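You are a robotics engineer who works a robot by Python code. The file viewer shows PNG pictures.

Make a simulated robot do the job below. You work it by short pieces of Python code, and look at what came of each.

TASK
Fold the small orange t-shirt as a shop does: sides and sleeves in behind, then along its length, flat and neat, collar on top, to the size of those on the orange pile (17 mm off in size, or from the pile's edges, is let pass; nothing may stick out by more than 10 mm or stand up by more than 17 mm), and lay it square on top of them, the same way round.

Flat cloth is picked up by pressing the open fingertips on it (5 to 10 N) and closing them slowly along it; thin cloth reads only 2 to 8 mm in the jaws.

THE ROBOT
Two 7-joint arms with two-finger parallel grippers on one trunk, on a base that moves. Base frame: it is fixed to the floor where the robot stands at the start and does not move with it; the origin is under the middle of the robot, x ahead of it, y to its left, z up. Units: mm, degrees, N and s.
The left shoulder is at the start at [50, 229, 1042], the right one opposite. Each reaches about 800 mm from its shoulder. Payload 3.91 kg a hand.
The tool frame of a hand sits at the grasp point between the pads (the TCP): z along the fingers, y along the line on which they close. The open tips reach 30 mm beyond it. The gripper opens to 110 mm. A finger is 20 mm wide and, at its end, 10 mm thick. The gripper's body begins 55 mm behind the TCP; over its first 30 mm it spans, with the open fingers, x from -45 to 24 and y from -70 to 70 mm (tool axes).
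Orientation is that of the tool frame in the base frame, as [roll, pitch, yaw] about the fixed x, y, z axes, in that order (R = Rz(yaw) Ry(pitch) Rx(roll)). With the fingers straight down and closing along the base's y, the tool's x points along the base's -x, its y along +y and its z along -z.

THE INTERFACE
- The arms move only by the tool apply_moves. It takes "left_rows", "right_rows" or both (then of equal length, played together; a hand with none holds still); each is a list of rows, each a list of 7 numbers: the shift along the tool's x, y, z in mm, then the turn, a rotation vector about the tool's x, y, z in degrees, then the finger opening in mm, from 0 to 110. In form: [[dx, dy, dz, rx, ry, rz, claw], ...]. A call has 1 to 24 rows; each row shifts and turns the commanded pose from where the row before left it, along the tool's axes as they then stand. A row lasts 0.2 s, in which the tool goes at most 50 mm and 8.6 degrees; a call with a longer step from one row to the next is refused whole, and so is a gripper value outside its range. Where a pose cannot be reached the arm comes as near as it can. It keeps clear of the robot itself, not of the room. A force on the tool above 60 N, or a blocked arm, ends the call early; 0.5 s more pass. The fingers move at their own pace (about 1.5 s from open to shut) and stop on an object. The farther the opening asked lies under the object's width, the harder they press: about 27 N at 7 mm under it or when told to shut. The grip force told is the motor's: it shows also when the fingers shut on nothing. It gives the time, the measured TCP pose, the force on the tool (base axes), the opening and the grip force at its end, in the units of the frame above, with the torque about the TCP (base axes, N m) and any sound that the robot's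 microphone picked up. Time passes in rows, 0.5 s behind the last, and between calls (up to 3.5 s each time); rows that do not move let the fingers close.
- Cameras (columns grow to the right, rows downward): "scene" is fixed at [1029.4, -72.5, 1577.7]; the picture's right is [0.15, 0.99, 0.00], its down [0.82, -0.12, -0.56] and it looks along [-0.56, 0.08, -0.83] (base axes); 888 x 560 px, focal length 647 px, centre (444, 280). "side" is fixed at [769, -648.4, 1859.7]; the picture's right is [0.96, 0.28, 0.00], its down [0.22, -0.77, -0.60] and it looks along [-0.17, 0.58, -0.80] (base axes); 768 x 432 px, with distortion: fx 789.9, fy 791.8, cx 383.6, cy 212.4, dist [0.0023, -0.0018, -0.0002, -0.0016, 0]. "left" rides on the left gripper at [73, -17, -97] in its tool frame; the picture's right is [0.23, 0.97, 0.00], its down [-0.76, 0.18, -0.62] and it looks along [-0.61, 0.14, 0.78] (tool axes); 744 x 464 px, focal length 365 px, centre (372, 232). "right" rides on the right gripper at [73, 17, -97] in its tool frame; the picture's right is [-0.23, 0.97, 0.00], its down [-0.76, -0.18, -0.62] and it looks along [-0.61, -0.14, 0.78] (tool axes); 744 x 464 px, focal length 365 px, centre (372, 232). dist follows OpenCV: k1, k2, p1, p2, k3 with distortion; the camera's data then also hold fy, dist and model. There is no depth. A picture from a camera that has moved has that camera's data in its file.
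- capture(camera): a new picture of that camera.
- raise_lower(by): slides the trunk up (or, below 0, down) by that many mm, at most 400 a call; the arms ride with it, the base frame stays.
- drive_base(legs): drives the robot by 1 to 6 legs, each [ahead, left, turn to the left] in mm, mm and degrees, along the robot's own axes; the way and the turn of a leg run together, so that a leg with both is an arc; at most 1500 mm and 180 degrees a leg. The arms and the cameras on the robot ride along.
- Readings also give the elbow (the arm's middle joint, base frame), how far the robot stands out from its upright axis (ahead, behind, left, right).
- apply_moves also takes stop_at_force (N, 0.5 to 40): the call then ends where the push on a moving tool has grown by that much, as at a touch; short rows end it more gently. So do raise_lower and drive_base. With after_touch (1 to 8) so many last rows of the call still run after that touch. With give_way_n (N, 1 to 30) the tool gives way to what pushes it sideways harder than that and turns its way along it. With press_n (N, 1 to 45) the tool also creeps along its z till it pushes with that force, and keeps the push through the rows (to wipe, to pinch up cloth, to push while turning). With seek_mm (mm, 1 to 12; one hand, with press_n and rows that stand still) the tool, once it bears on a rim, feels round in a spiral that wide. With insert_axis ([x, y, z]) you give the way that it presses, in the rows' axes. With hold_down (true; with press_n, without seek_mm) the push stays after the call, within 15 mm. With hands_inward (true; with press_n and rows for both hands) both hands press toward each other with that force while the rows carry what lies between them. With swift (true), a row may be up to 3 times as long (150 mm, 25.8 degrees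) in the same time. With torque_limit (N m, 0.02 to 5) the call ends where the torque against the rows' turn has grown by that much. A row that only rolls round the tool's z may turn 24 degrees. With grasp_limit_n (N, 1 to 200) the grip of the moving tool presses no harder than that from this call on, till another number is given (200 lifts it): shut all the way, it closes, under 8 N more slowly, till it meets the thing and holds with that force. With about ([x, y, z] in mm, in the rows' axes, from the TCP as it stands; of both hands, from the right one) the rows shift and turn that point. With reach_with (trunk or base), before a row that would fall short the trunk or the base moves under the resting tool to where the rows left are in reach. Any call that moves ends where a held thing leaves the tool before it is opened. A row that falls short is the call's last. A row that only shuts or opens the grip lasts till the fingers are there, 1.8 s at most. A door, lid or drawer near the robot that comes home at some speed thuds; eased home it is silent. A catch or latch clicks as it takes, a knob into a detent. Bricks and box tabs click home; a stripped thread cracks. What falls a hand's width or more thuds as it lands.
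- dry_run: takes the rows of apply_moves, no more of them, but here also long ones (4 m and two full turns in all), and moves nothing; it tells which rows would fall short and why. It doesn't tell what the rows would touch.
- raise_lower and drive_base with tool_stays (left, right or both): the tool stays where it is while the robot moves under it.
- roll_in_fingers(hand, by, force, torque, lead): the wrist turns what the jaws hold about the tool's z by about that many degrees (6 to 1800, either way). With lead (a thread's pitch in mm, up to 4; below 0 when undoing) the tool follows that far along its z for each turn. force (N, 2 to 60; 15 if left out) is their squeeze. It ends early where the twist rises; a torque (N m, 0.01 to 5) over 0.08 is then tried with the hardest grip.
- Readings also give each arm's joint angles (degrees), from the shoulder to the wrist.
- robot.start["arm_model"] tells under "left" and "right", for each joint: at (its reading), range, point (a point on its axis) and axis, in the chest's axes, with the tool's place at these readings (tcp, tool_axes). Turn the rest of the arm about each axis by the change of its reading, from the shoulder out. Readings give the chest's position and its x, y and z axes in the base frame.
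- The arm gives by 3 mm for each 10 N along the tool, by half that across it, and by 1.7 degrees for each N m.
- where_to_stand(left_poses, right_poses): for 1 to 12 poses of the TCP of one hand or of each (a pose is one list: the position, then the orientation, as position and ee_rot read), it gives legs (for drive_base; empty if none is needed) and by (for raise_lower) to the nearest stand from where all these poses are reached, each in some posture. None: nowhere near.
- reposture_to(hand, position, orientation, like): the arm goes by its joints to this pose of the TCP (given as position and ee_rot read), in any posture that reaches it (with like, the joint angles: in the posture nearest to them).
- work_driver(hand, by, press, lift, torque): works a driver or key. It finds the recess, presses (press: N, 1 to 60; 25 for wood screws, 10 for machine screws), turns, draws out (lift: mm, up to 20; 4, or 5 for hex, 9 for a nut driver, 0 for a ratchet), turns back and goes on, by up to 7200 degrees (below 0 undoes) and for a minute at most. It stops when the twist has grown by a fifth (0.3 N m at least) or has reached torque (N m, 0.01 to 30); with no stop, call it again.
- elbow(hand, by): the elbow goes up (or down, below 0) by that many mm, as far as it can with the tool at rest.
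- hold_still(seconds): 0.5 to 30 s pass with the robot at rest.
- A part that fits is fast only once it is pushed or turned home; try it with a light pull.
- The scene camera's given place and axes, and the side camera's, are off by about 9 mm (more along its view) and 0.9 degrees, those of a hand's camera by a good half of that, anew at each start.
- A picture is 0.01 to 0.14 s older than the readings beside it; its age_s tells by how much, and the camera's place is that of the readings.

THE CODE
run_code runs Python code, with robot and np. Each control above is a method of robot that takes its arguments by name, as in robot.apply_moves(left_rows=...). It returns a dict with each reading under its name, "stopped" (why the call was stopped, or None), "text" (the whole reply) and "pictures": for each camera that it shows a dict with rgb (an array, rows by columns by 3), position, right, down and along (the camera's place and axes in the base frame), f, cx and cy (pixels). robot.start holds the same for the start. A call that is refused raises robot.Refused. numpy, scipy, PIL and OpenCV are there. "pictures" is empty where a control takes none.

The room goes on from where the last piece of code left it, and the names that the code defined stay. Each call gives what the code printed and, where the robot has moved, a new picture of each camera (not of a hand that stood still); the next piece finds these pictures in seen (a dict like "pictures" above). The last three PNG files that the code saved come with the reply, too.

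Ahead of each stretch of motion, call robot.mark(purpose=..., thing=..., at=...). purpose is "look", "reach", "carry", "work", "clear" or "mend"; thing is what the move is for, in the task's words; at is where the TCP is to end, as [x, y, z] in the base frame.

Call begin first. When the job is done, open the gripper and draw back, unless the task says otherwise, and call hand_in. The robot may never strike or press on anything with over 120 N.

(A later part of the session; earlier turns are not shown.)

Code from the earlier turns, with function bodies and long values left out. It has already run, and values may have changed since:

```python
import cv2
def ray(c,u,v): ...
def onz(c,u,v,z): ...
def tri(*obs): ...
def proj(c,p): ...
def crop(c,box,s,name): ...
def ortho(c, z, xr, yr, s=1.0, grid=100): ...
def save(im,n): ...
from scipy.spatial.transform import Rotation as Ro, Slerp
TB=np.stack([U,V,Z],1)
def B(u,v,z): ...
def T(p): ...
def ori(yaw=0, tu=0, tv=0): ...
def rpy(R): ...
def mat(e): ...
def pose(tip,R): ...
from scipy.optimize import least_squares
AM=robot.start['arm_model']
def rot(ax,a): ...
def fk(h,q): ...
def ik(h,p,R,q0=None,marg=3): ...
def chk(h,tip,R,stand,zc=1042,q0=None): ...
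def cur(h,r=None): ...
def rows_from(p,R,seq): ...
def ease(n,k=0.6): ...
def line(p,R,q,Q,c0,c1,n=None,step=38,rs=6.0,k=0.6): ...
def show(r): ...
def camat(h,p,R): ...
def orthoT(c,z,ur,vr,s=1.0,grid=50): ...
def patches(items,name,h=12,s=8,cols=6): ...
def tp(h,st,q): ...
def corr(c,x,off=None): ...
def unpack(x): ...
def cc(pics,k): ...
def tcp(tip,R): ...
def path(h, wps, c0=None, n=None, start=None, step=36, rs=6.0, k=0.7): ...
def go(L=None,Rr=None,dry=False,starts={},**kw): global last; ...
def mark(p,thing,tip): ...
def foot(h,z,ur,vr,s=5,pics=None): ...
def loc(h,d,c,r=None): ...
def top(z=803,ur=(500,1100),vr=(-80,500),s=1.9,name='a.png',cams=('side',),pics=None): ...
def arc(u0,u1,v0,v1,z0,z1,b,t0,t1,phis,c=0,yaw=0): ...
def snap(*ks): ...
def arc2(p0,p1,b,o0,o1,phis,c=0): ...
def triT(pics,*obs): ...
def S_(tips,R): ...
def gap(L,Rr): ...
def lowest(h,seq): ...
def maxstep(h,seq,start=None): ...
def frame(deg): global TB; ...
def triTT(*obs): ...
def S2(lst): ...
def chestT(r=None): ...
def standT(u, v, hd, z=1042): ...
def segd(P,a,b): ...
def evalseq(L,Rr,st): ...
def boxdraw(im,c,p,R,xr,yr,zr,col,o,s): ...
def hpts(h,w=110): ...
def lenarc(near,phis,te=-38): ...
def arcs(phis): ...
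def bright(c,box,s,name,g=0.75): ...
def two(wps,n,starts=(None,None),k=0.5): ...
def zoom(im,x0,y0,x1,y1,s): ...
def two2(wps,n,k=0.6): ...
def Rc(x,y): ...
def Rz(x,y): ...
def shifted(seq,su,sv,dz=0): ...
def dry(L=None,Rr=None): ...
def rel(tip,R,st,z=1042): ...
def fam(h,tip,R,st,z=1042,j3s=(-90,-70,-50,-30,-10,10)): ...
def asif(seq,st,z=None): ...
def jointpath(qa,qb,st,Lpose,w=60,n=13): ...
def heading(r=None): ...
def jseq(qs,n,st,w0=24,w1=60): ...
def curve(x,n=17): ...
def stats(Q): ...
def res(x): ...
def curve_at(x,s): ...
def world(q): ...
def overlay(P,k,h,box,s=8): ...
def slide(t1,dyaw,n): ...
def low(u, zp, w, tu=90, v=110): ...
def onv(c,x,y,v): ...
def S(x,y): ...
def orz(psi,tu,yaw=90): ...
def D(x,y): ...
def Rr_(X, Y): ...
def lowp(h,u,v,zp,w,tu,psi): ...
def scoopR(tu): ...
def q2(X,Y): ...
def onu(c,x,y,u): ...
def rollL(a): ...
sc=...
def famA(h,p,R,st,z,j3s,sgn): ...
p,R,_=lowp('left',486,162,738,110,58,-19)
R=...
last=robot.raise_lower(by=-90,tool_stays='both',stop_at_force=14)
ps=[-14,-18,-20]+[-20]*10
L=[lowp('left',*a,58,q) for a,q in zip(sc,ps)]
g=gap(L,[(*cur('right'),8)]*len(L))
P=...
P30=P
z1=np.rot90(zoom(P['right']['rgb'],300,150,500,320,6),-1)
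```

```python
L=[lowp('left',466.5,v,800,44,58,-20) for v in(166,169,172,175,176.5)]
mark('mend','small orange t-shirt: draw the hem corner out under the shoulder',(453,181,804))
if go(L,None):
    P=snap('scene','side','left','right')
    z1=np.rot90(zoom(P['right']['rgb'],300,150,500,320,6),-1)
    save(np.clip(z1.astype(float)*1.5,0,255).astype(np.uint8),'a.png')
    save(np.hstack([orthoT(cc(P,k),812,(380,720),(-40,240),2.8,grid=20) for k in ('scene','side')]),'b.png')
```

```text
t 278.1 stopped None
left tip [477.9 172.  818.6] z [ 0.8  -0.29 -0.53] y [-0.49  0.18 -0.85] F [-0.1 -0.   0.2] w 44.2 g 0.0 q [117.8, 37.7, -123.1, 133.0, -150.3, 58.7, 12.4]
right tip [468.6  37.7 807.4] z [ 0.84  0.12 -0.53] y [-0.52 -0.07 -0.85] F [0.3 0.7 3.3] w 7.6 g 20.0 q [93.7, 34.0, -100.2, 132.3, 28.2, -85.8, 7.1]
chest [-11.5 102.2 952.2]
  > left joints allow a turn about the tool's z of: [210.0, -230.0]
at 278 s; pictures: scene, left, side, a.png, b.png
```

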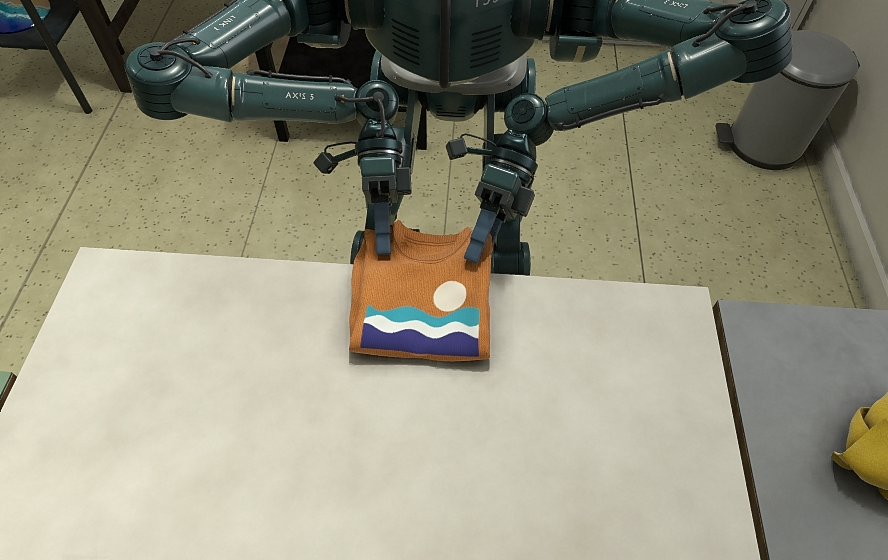

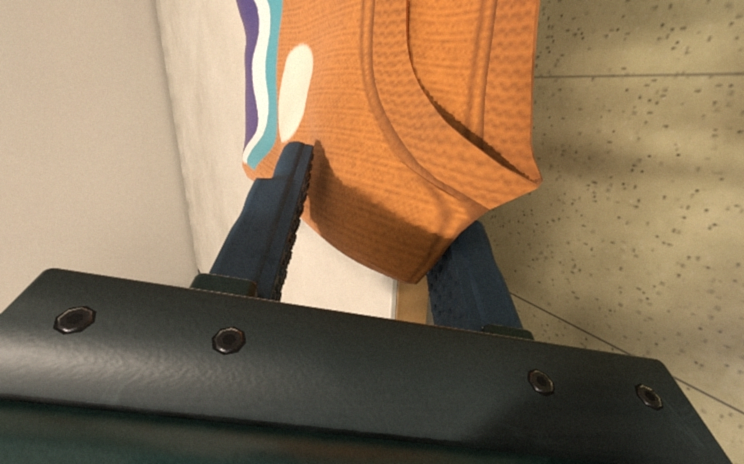

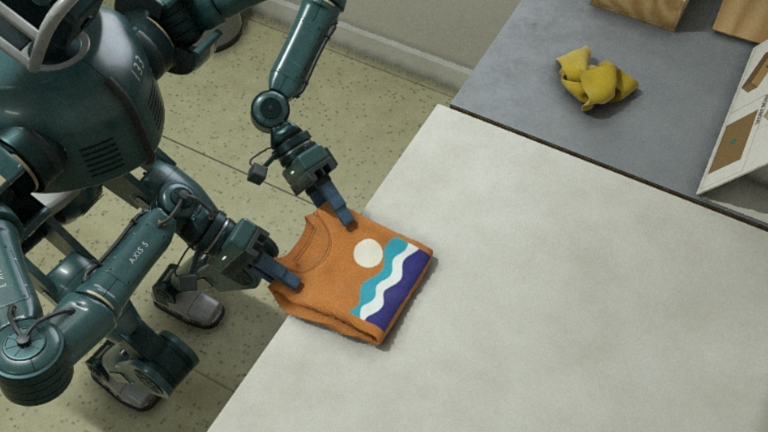

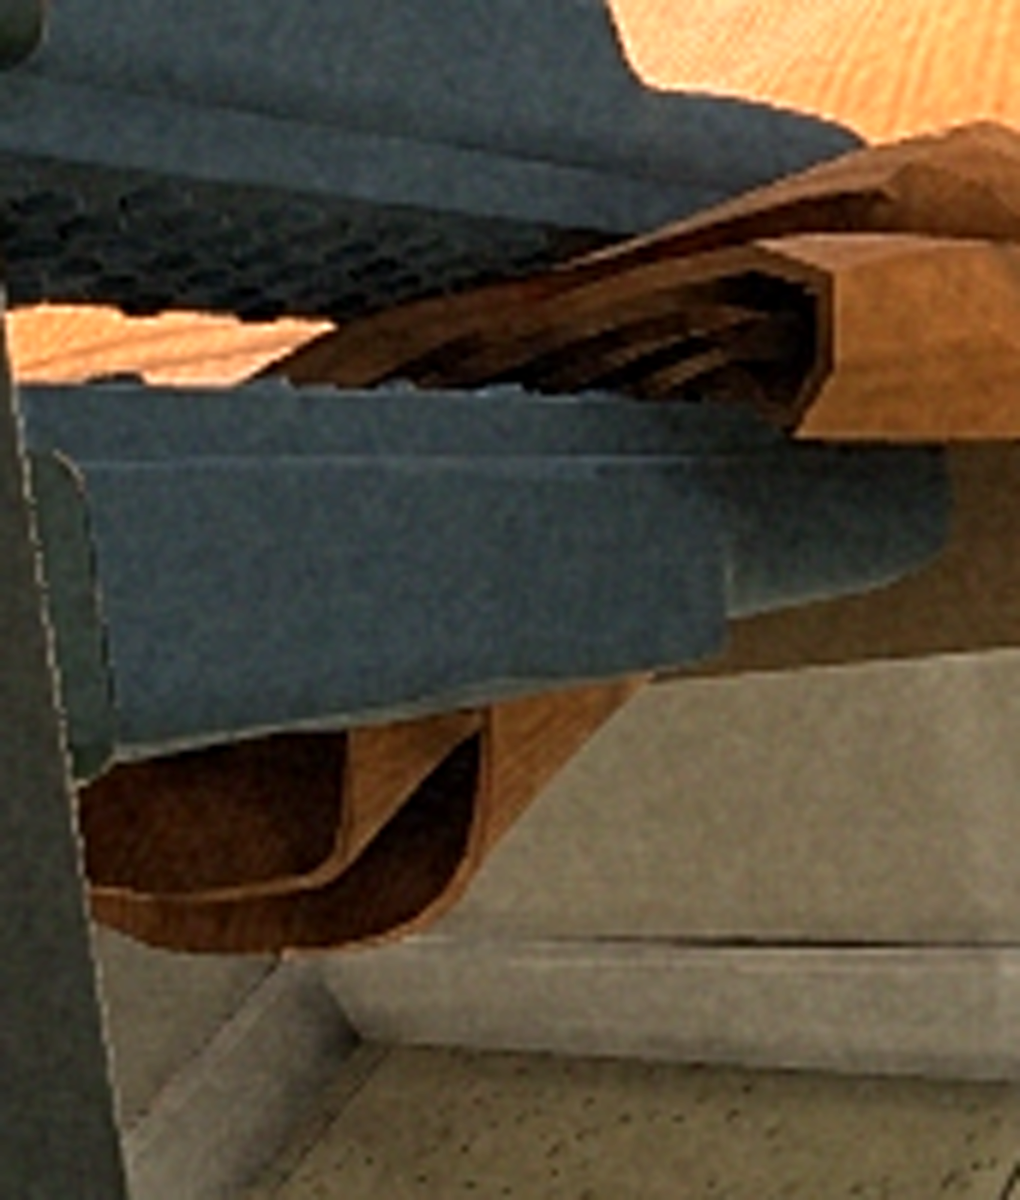

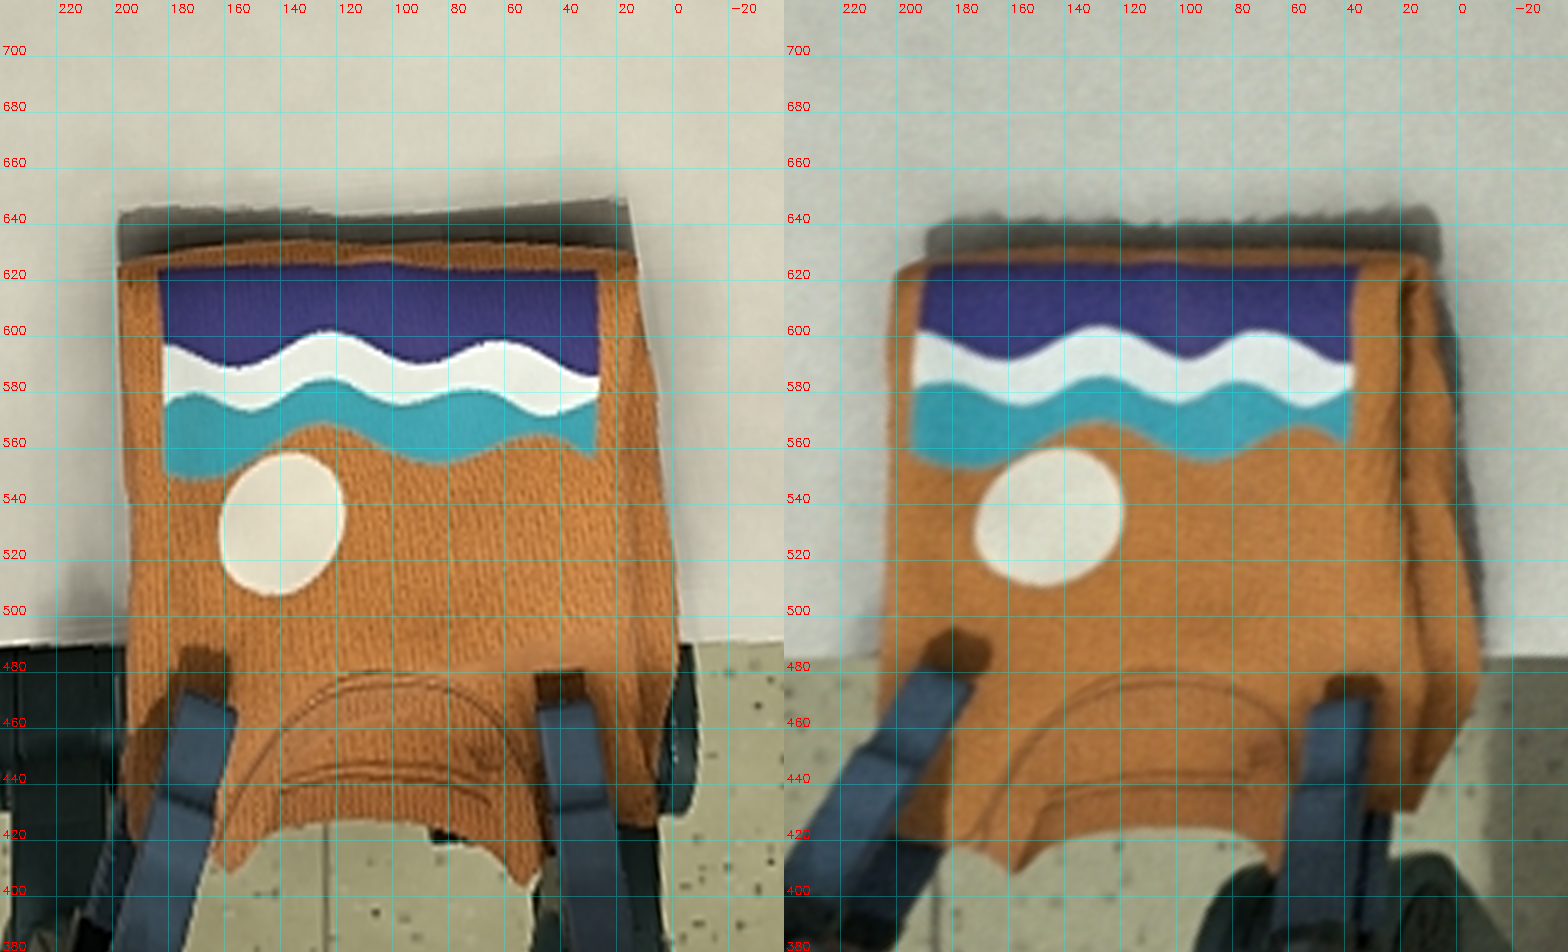

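```python
P31=P
def oncyl(c,x,y,r,cu=481,cz=802):
    o,d=ray(c,x,y);o=T(o);d=TB.T@d;a=d[0]**2+d[2]**2;b=(o[0]-cu)*d[0]+(o[2]-cz)*d[2];cc_=(o[0]-cu)**2+(o[2]-cz)**2-r*r
    D_=b*b-a*cc_
    if D_<0: return None
    return [(o+d*(-b+s*np.sqrt(D_))/a).round(0).tolist() for s in(-1,1)]
for nm,PP,pts in[('now',P31,[(487,710),(478,830),(430,915),(350,945),(260,952),(150,942),(92,922)]),('before',P30,[(487,710),(478,830),(430,912),(300,945),(150,935),(92,922)])]:
    c=cc(PP,'right')
    for X,Y in pts:
        x,y=300+Y/6,150+(1020-X)/6;print(nm,(round(x),round(y)),oncyl(c,x,y,47),oncyl(c,x,y,52))
c=cc(P31,'right');o=zoom(P31['right']['rgb'],300,150,500,330,6).copy();p,R=cur('left');w=22
for pts,col in[([p+R@np.array([a,b,z]) for a,b,z in[(10,w,30),(-10,w,30),(-10,w,-40),(10,w,-40),(10,w,30),(10,w+10,30),(-10,w+10,30)]],(255,255,0)),([B(481,v,772) for v in(0,250)],(0,255,0)),([B(481,v,800) for v in(0,250)],(255,0,0))]:
    xy=(proj(c,np.array(pts))+.5-[300,150])*6;cv2.polylines(o,[xy.round().astype(np.int32)],False,col,1)
save(np.rot90(np.clip(o*1.4,0,255).astype(np.uint8),-1).copy(),'a.png')
```

```text
now (418, 239) [[434.0, 39.0, 805.0], [500.0, 123.0, 759.0]] [[429.0, 33.0, 808.0], [505.0, 128.0, 756.0]]
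now (438, 240) [[434.0, 46.0, 796.0], [484.0, 114.0, 755.0]] [[429.0, 39.0, 800.0], [490.0, 121.0, 751.0]]
now (452, 248) [[437.0, 59.0, 787.0], [470.0, 109.0, 756.0]] [[430.0, 49.0, 793.0], [477.0, 119.0, 750.0]]
now (458, 262) [[438.0, 72.0, 782.0], [463.0, 113.0, 758.0]] [[430.0, 60.0, 790.0], [471.0, 126.0, 751.0]]
now (459, 277) [[439.0, 85.0, 780.0], [461.0, 123.0, 760.0]] [[431.0, 70.0, 788.0], [469.0, 139.0, 751.0]]
now (457, 295) [[439.0, 98.0, 781.0], [462.0, 144.0, 759.0]] [[431.0, 82.0, 789.0], [471.0, 160.0, 751.0]]
now (454, 305) [[437.0, 102.0, 785.0], [467.0, 162.0, 757.0]] [[430.0, 87.0, 791.0], [474.0, 177.0, 750.0]]
before (418, 239) [[434.0, 39.0, 805.0], [500.0, 123.0, 759.0]] [[429.0, 33.0, 808.0], [505.0, 129.0, 756.0]]
before (438, 240) [[434.0, 47.0, 796.0], [484.0, 114.0, 755.0]] [[429.0, 39.0, 800.0], [490.0, 121.0, 751.0]]
before (452, 248) [[436.0, 59.0, 787.0], [471.0, 109.0, 756.0]] [[430.0, 49.0, 793.0], [477.0, 119.0, 750.0]]
before (458, 270) [[439.0, 79.0, 782.0], [463.0, 120.0, 759.0]] [[431.0, 65.0, 789.0], [471.0, 134.0, 751.0]]
before (456, 295) [[438.0, 97.0, 783.0], [464.0, 147.0, 758.0]] [[430.0, 81.0, 790.0], [472.0, 162.0, 751.0]]
before (454, 305) [[437.0, 102.0, 785.0], [467.0, 162.0, 757.0]] [[430.0, 87.0, 791.0], [474.0, 177.0, 750.0]]
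at 278 s; pictures: a.png
```

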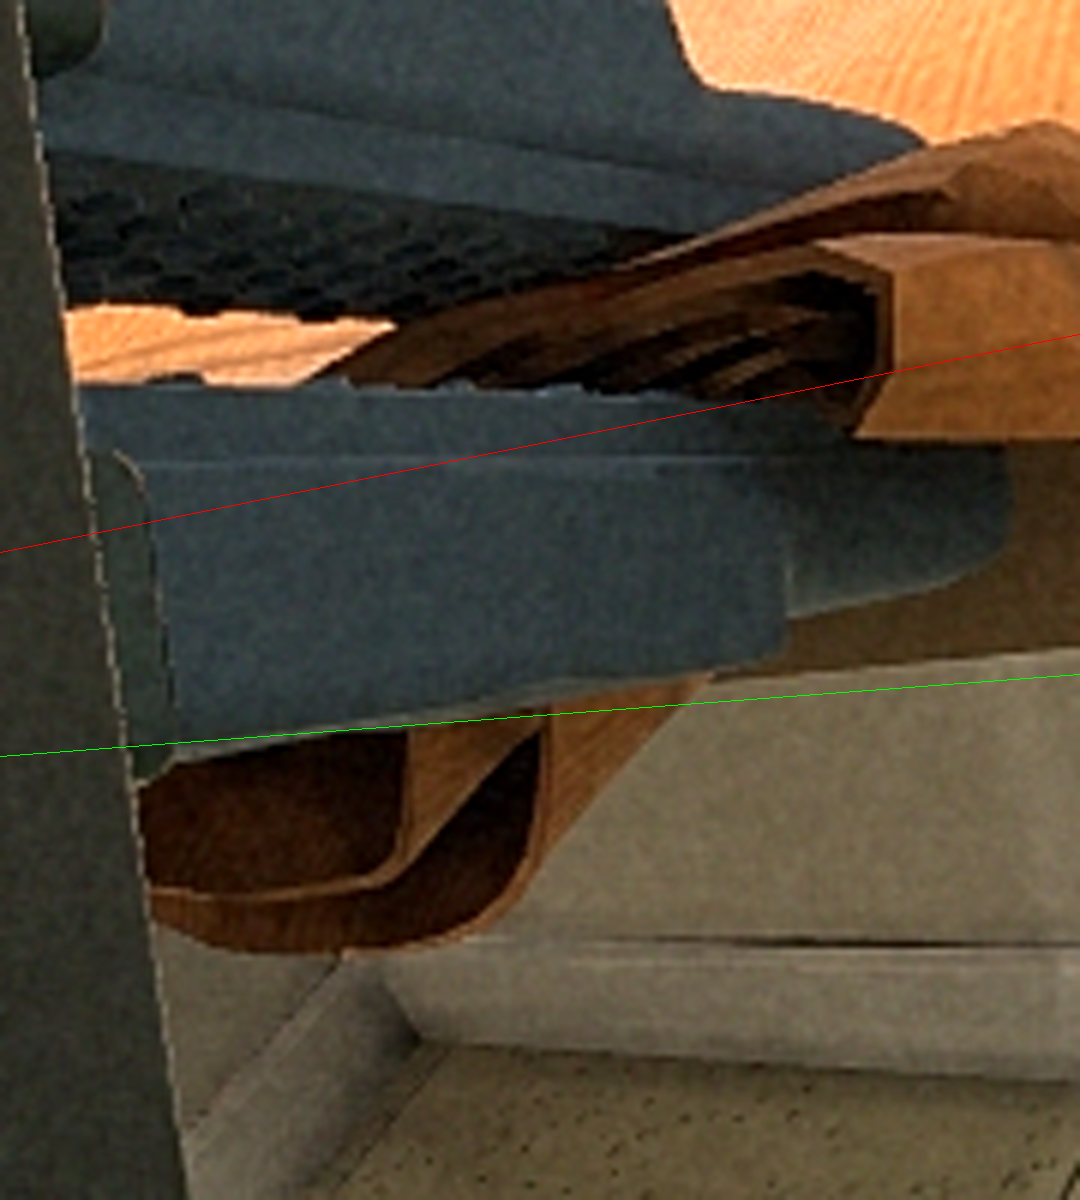

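```python
print(cur('left')); print(cur('right'))
```

```text
(array([482.7,  75.7, 834.4]), array([[-0.54, -0.44,  0.71],
       [-0.84,  0.29, -0.46],
       [-0.  , -0.85, -0.53]]))
(array([439.9, -64.9, 823.2]), array([[-0.09, -0.52,  0.85],
       [-1.  ,  0.05, -0.07],
       [-0.  , -0.85, -0.53]]))
at 278 s; pictures: none, as the robot has not moved
```

```python
P32=snap('scene','side','left','right')
show(last)
a=P32['scene']['rgb'];b=P32['side']['rgb']
c=cc(P32,'scene');print(proj(c,B(470,100,810)))
c2=cc(P32,'side');print(proj(c2,B(470,100,810)))
x,y=proj(c,B(500,100,810))[0].astype(int);x2,y2=proj(c2,B(500,100,810))[0].astype(int)
save(np.hstack([zoom(a,x-100,y-100,x+100,y+100,4),zoom(b,max(x2-100,0),max(y2-100,0),max(x2-100,0)+200,max(y2-100,0)+200,4)]),'a.png')
save(cv2.resize(P32['left']['rgb'],None,fx=2,fy=2,interpolation=cv2.INTER_CUBIC),'l.png')
save(cv2.resize(P32['right']['rgb'],None,fx=2,fy=2,interpolation=cv2.INTER_CUBIC),'r.png')
```

```text
t 278.1 stopped None
left tip [477.9 172.  818.6] z [ 0.8  -0.29 -0.53] y [-0.49  0.18 -0.85] F [-0.1 -0.   0.2] w 44.2 g 0.0 q [117.8, 37.7, -123.1, 133.0, -150.3, 58.7, 12.4]
right tip [468.6  37.7 807.4] z [ 0.84  0.12 -0.53] y [-0.52 -0.07 -0.85] F [0.3 0.7 3.3] w 7.6 g 20.0 q [93.7, 34.0, -100.2, 132.3, 28.2, -85.8, 7.1]
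chest [-11.5 102.2 952.2]
  > left joints allow a turn about the tool's z of: [210.0, -230.0]
[[425.17 257.84]]
[[318.2  257.52]]
at 278 s; pictures: a.png, l.png, r.png
```

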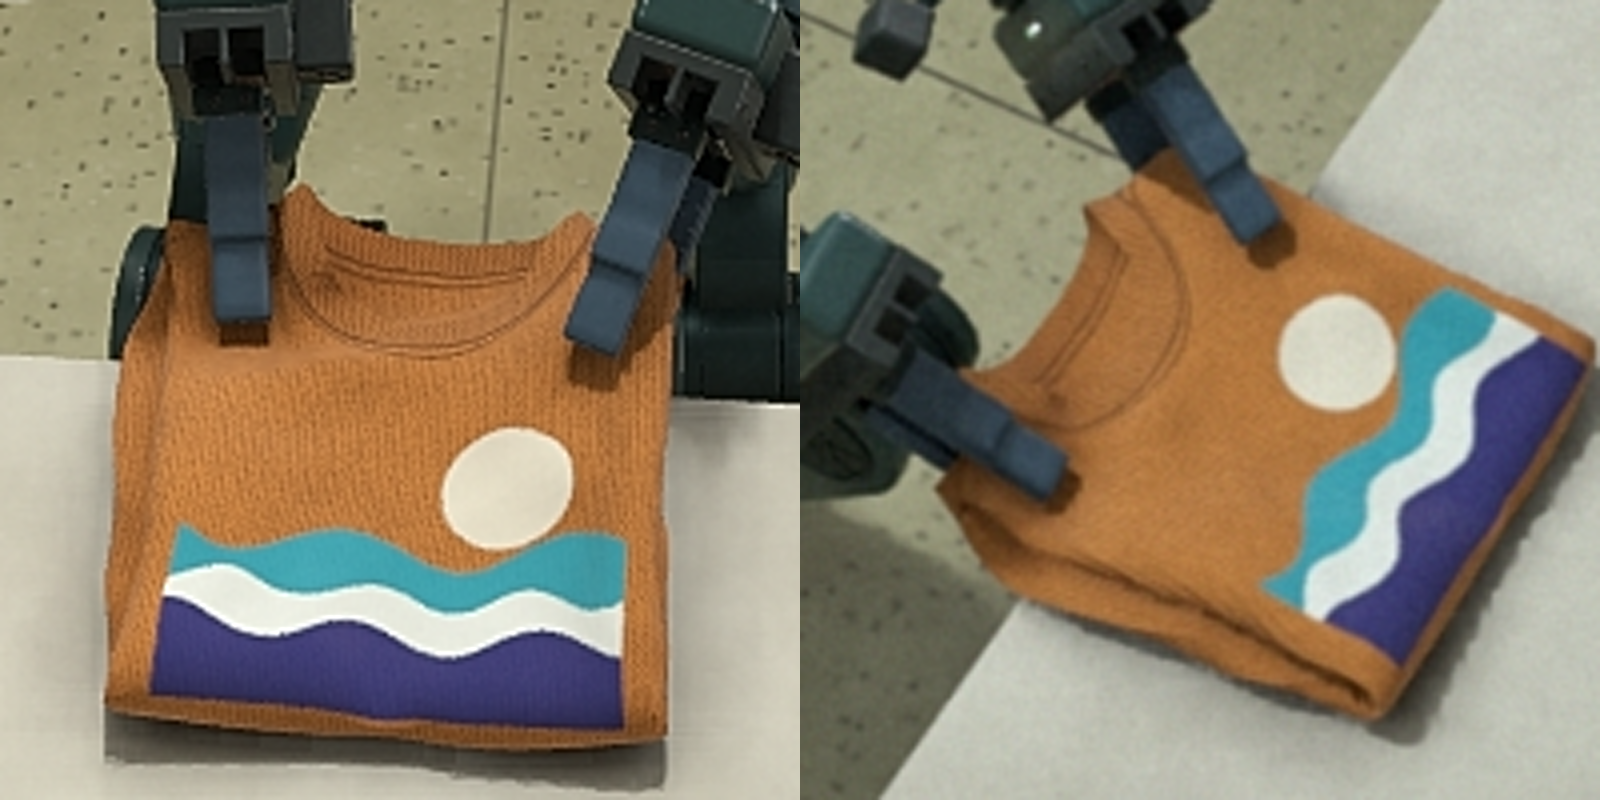

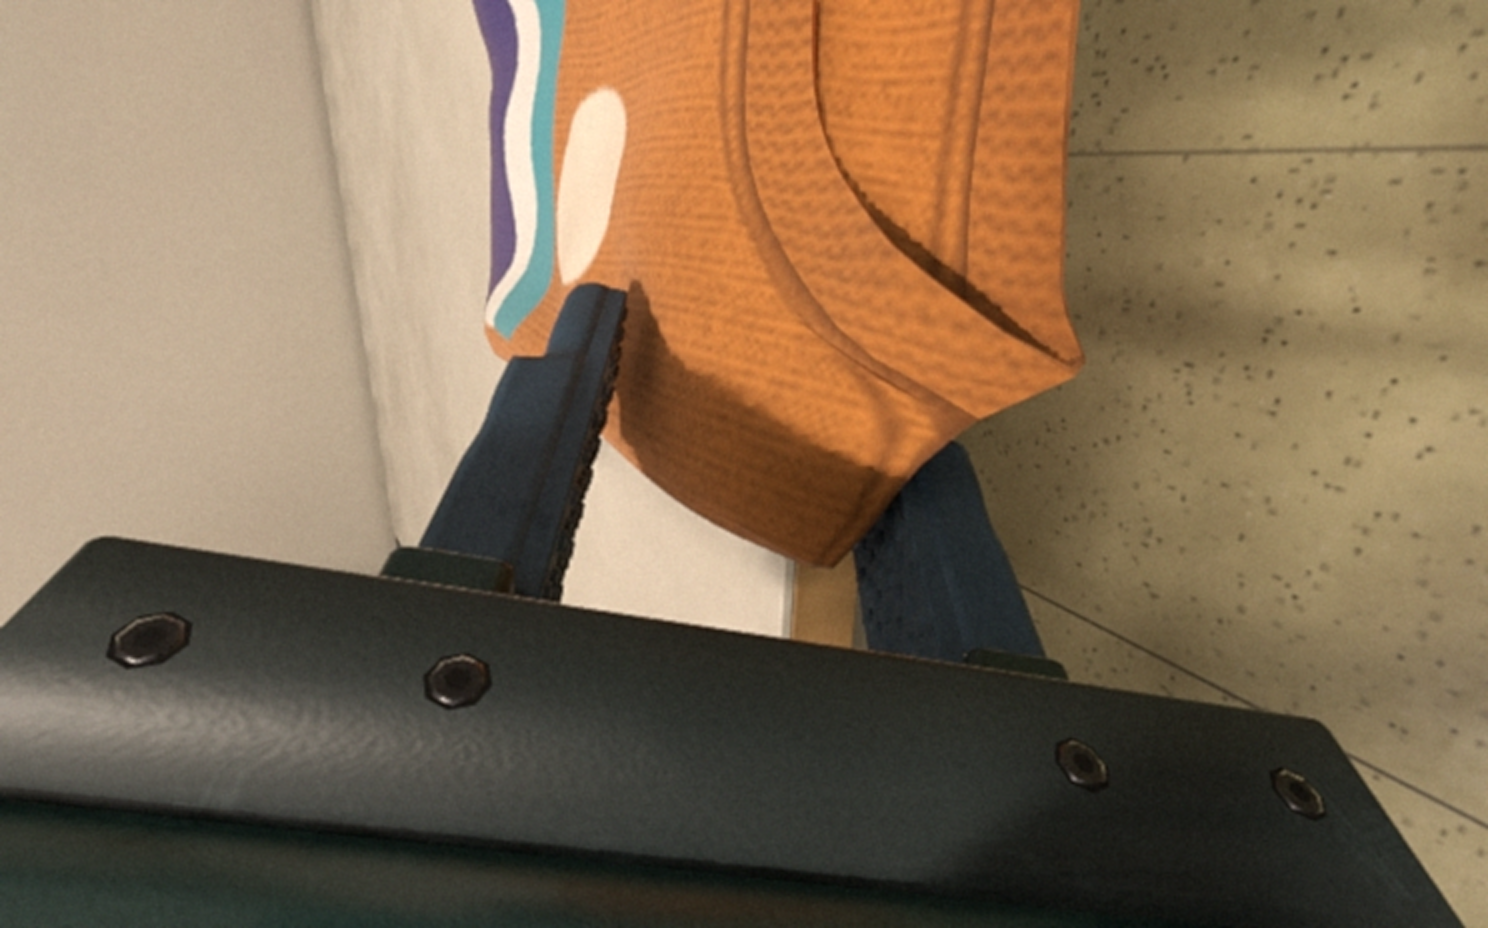

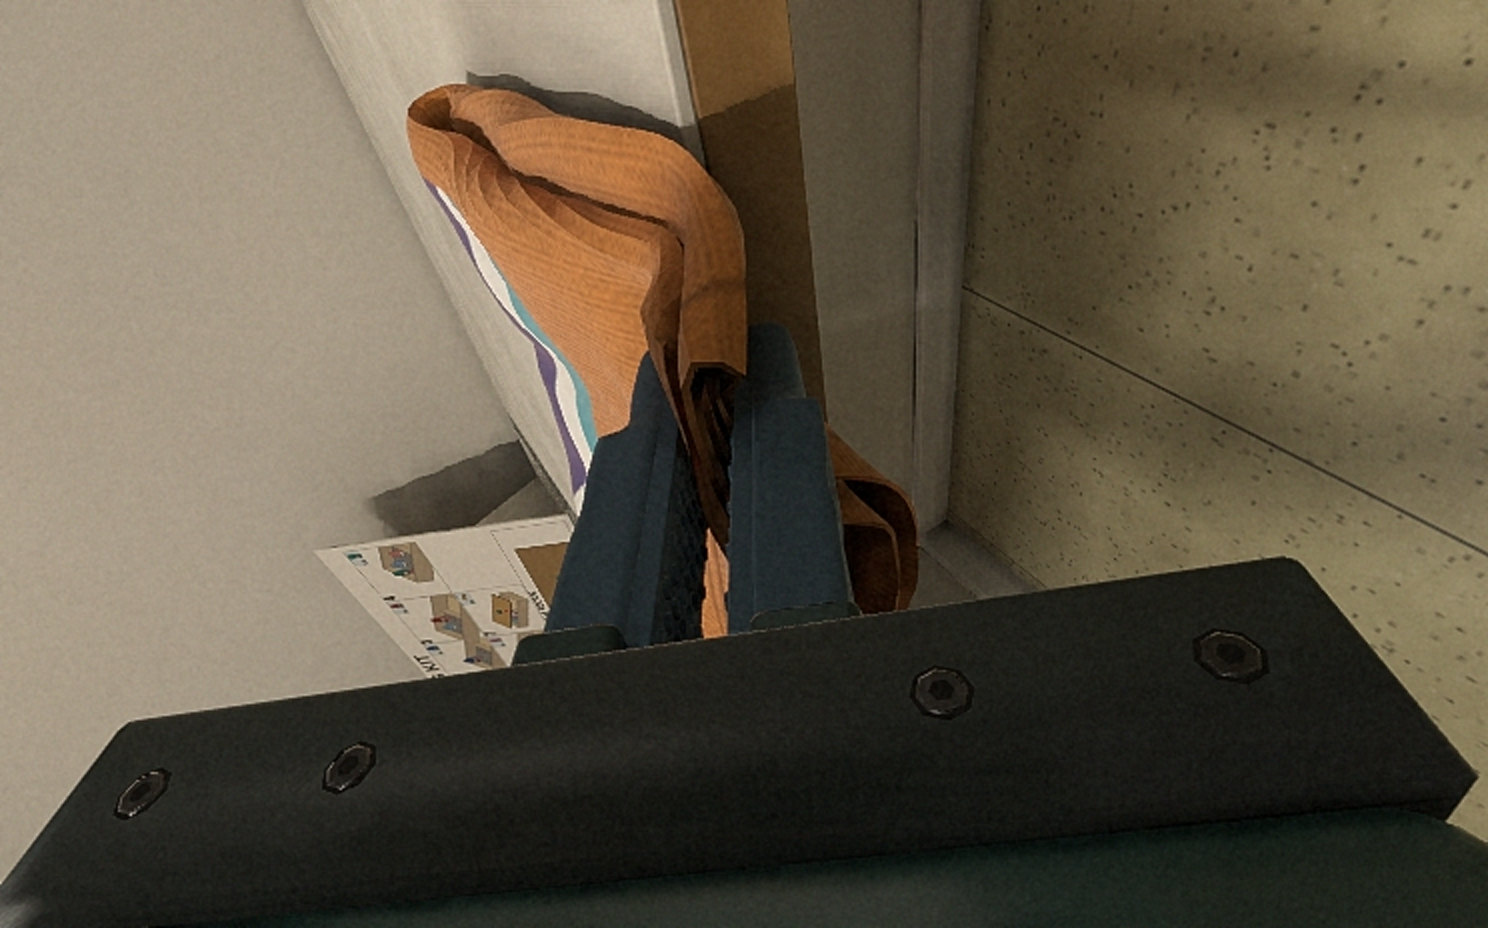

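```python
seq=[lowp('left',466.5,176.5,800,w,58,-20) for w in (38,31,24,17,11,8)]
seq+=[(seq[-1][0],seq[-1][1],0.0)]
print(gap(seq,[cur('right')+(8,)]*len(seq)))
tipL=T(seq[-1][0]+30*seq[-1][1][:,2]);print(tipL)
mark('reach','small orange t-shirt',tipL)
go(L=seq,grasp_limit_n=20)
```

```text
[43. 43. 43. 43. 43. 43. 43.]
[468.49 175.78 803.39]
t 280.5 stopped None
left tip [467.9 175.8 804.2] z [ 0.8  -0.29 -0.53] y [-0.49  0.18 -0.85] F [-1.3 -0.5  3.1] w 8.1 g 16.3 q [115.2, 38.5, -123.8, 134.9, -154.1, 60.7, 13.9]
right tip [468.4  37.8 807.4] z [ 0.84  0.12 -0.53] y [-0.52 -0.07 -0.85] F [0.2 0.5 3.1] w 7.6 g 19.7 q [93.7, 34.0, -100.2, 132.3, 28.2, -85.8, 7.1]
chest [-11.8 102.1 952.2]
  > left joints allow a turn about the tool's z of: [210.0, -220.0]
at 281 s; pictures: scene, left, side
```

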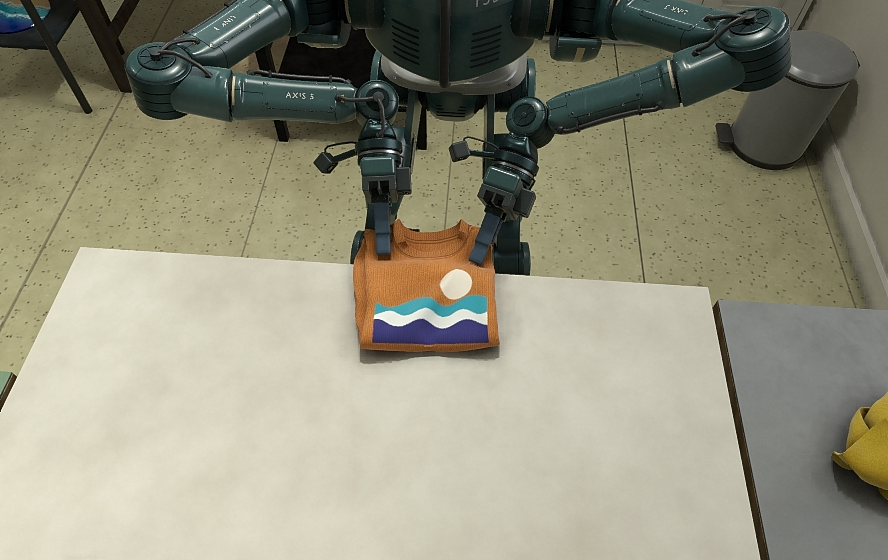

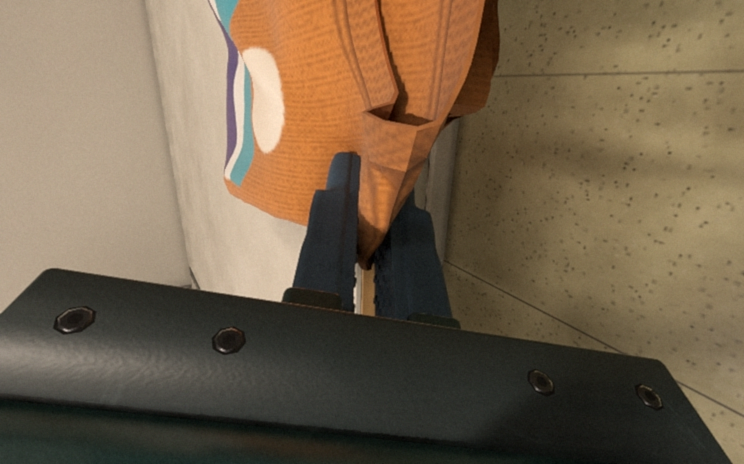

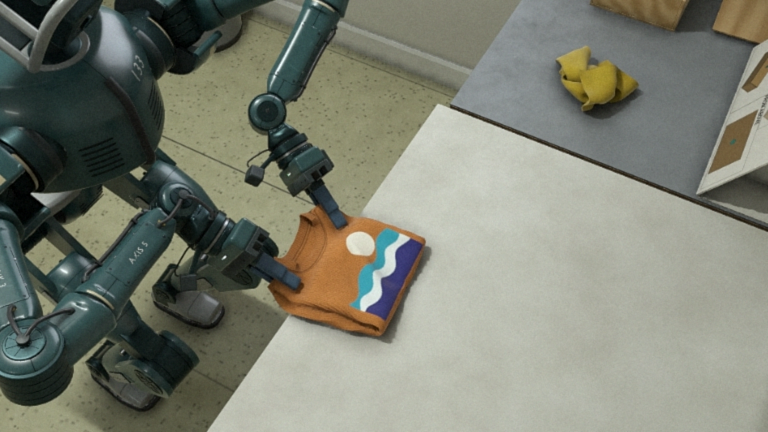

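```python
r=robot.capture(camera='left');print(r['text'])
P33=snap('scene','side','left','right')
a=P33['scene']['rgb'];b=P33['side']['rgb']
save(np.hstack([zoom(a,x-100,y-100,x+100,y+100,4),zoom(b,max(x2-100,0),max(y2-100,0),max(x2-100,0)+200,max(y2-100,0)+200,4)]),'a.png')
def bright(im,g=0.6): return (255*(im/255.)**g).astype(np.uint8)
save(bright(zoom(P33['left']['rgb'],200,0,560,340,3)),'l.png')
save(bright(zoom(P33['right']['rgb'],180,0,540,340,3)),'r.png')
```

```text
taken
at 281 s; pictures: a.png, l.png, r.png
```

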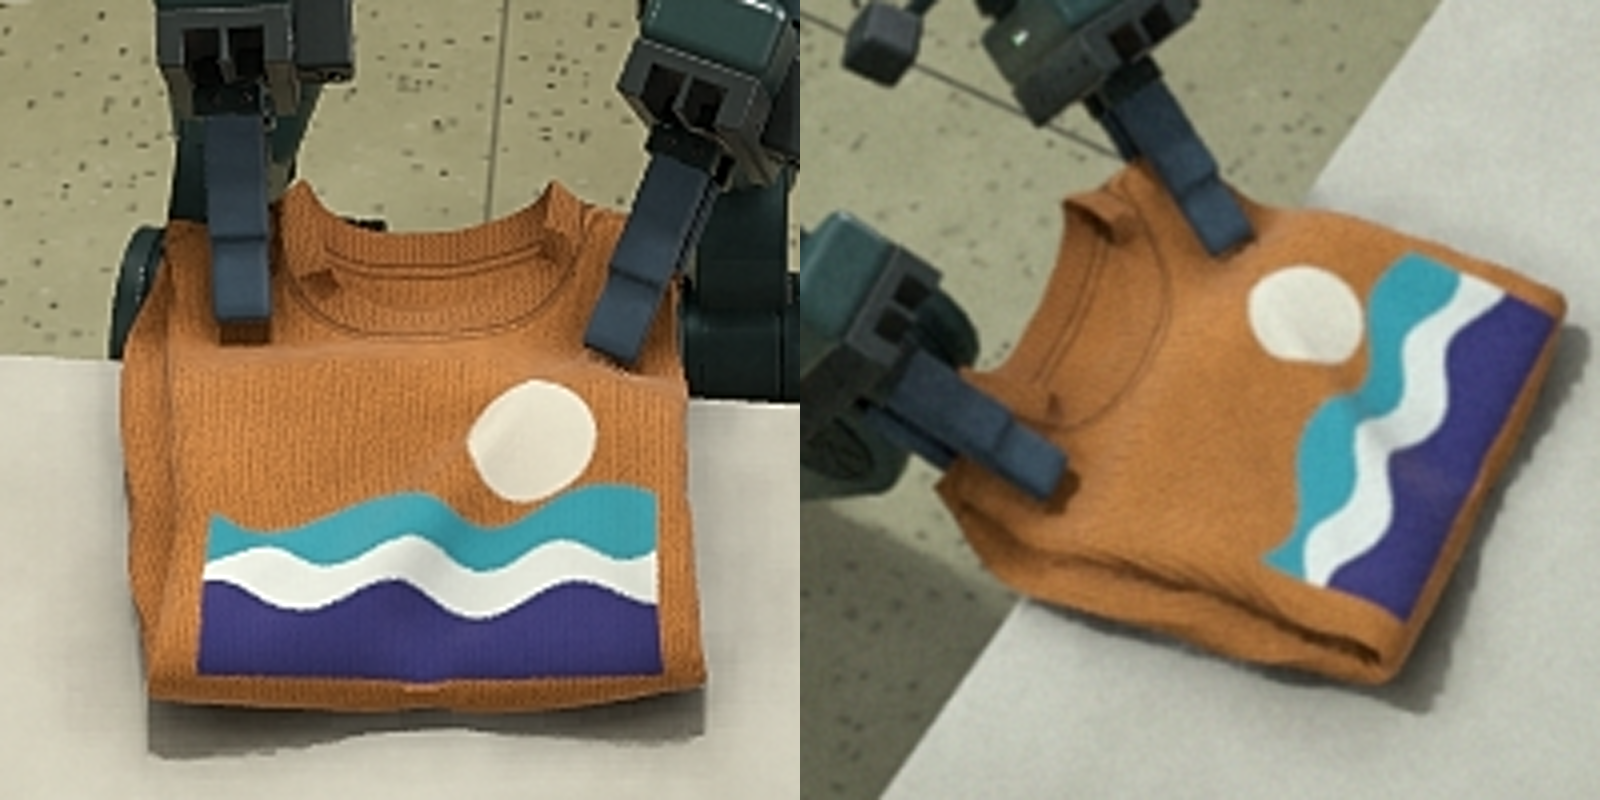

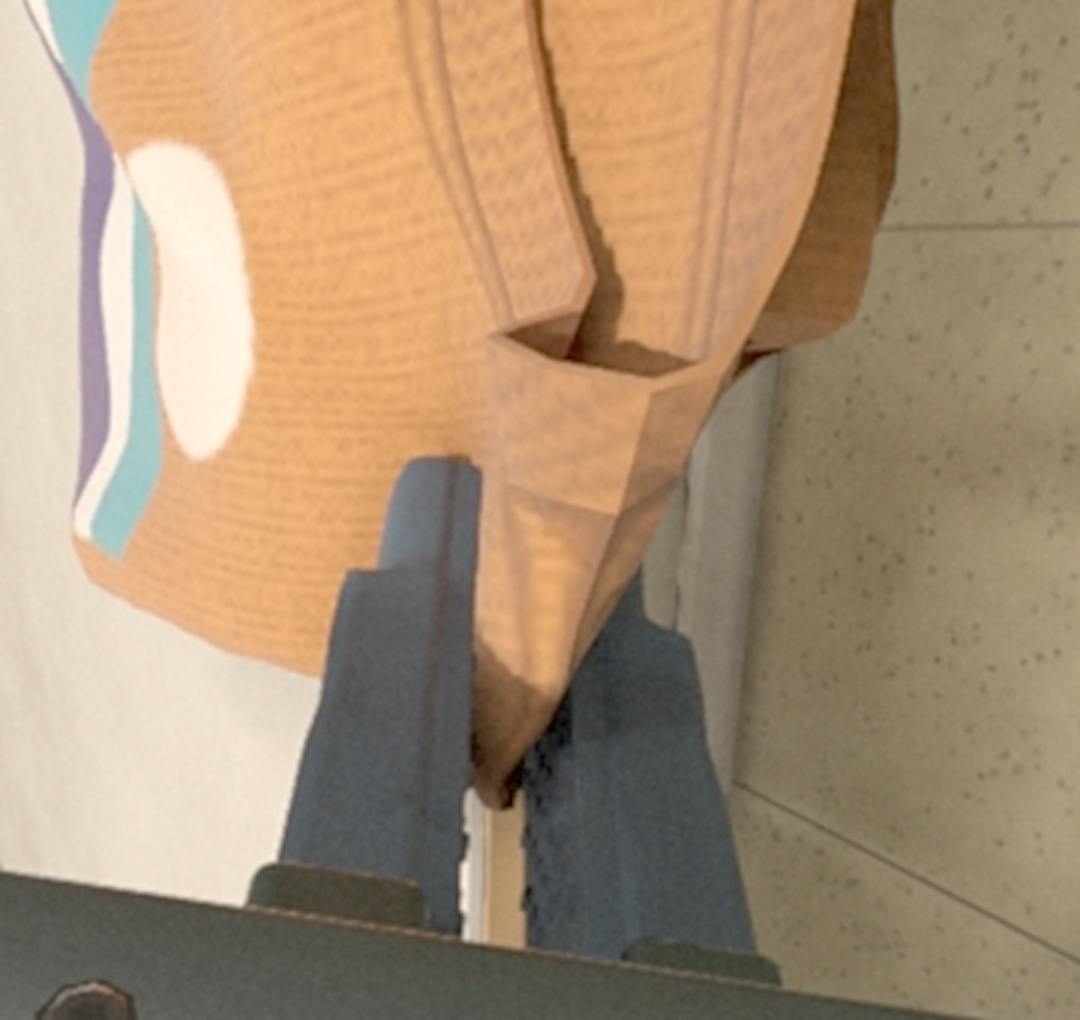

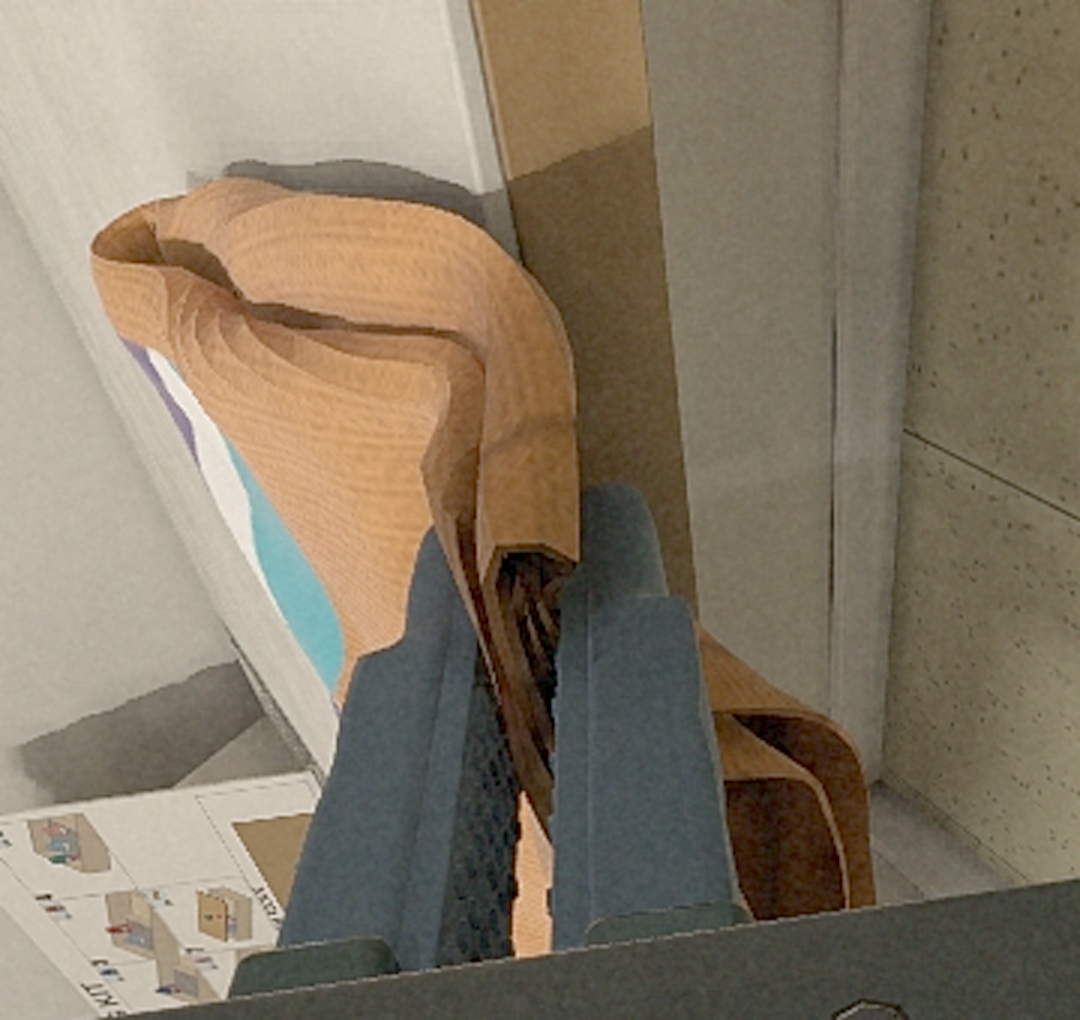

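```python
mark('carry','small orange t-shirt',(468,107,896))
last=robot.raise_lower(by=90);show(last)
P34=snap('scene','side','left','right')
a=P34['scene']['rgb'];b=P34['side']['rgb']
save(np.hstack([zoom(a,x-100,y-110,x+100,y+90,4),zoom(b,x2-110,y2-130,x2+90,y2+70,4)]),'a.png')
save(np.hstack([bright(zoom(P34['left']['rgb'],200,0,560,340,2.2)),bright(zoom(P34['right']['rgb'],200,0,560,340,2.2))]),'l.png')
```

```text
t 282.1 stopped None
left tip [468.4 175.5 892.9] z [ 0.8  -0.29 -0.53] y [-0.5   0.18 -0.85] F [-0.1 -0.1 -0.3] w 7.8 g 14.8 q [115.5, 38.1, -124.4, 134.7, -154.1, 60.6, 14.4]
right tip [468.3  37.7 895.3] z [ 0.84  0.12 -0.53] y [-0.53 -0.07 -0.85] F [ 0.1  0.2 -0.2] w 7.1 g 18.5 q [93.7, 33.9, -100.5, 132.2, 28.3, -85.7, 7.3]
chest [ -11.2  102.  1043.1]
at 282 s; pictures: scene, right, left, side, a.png, l.png
```

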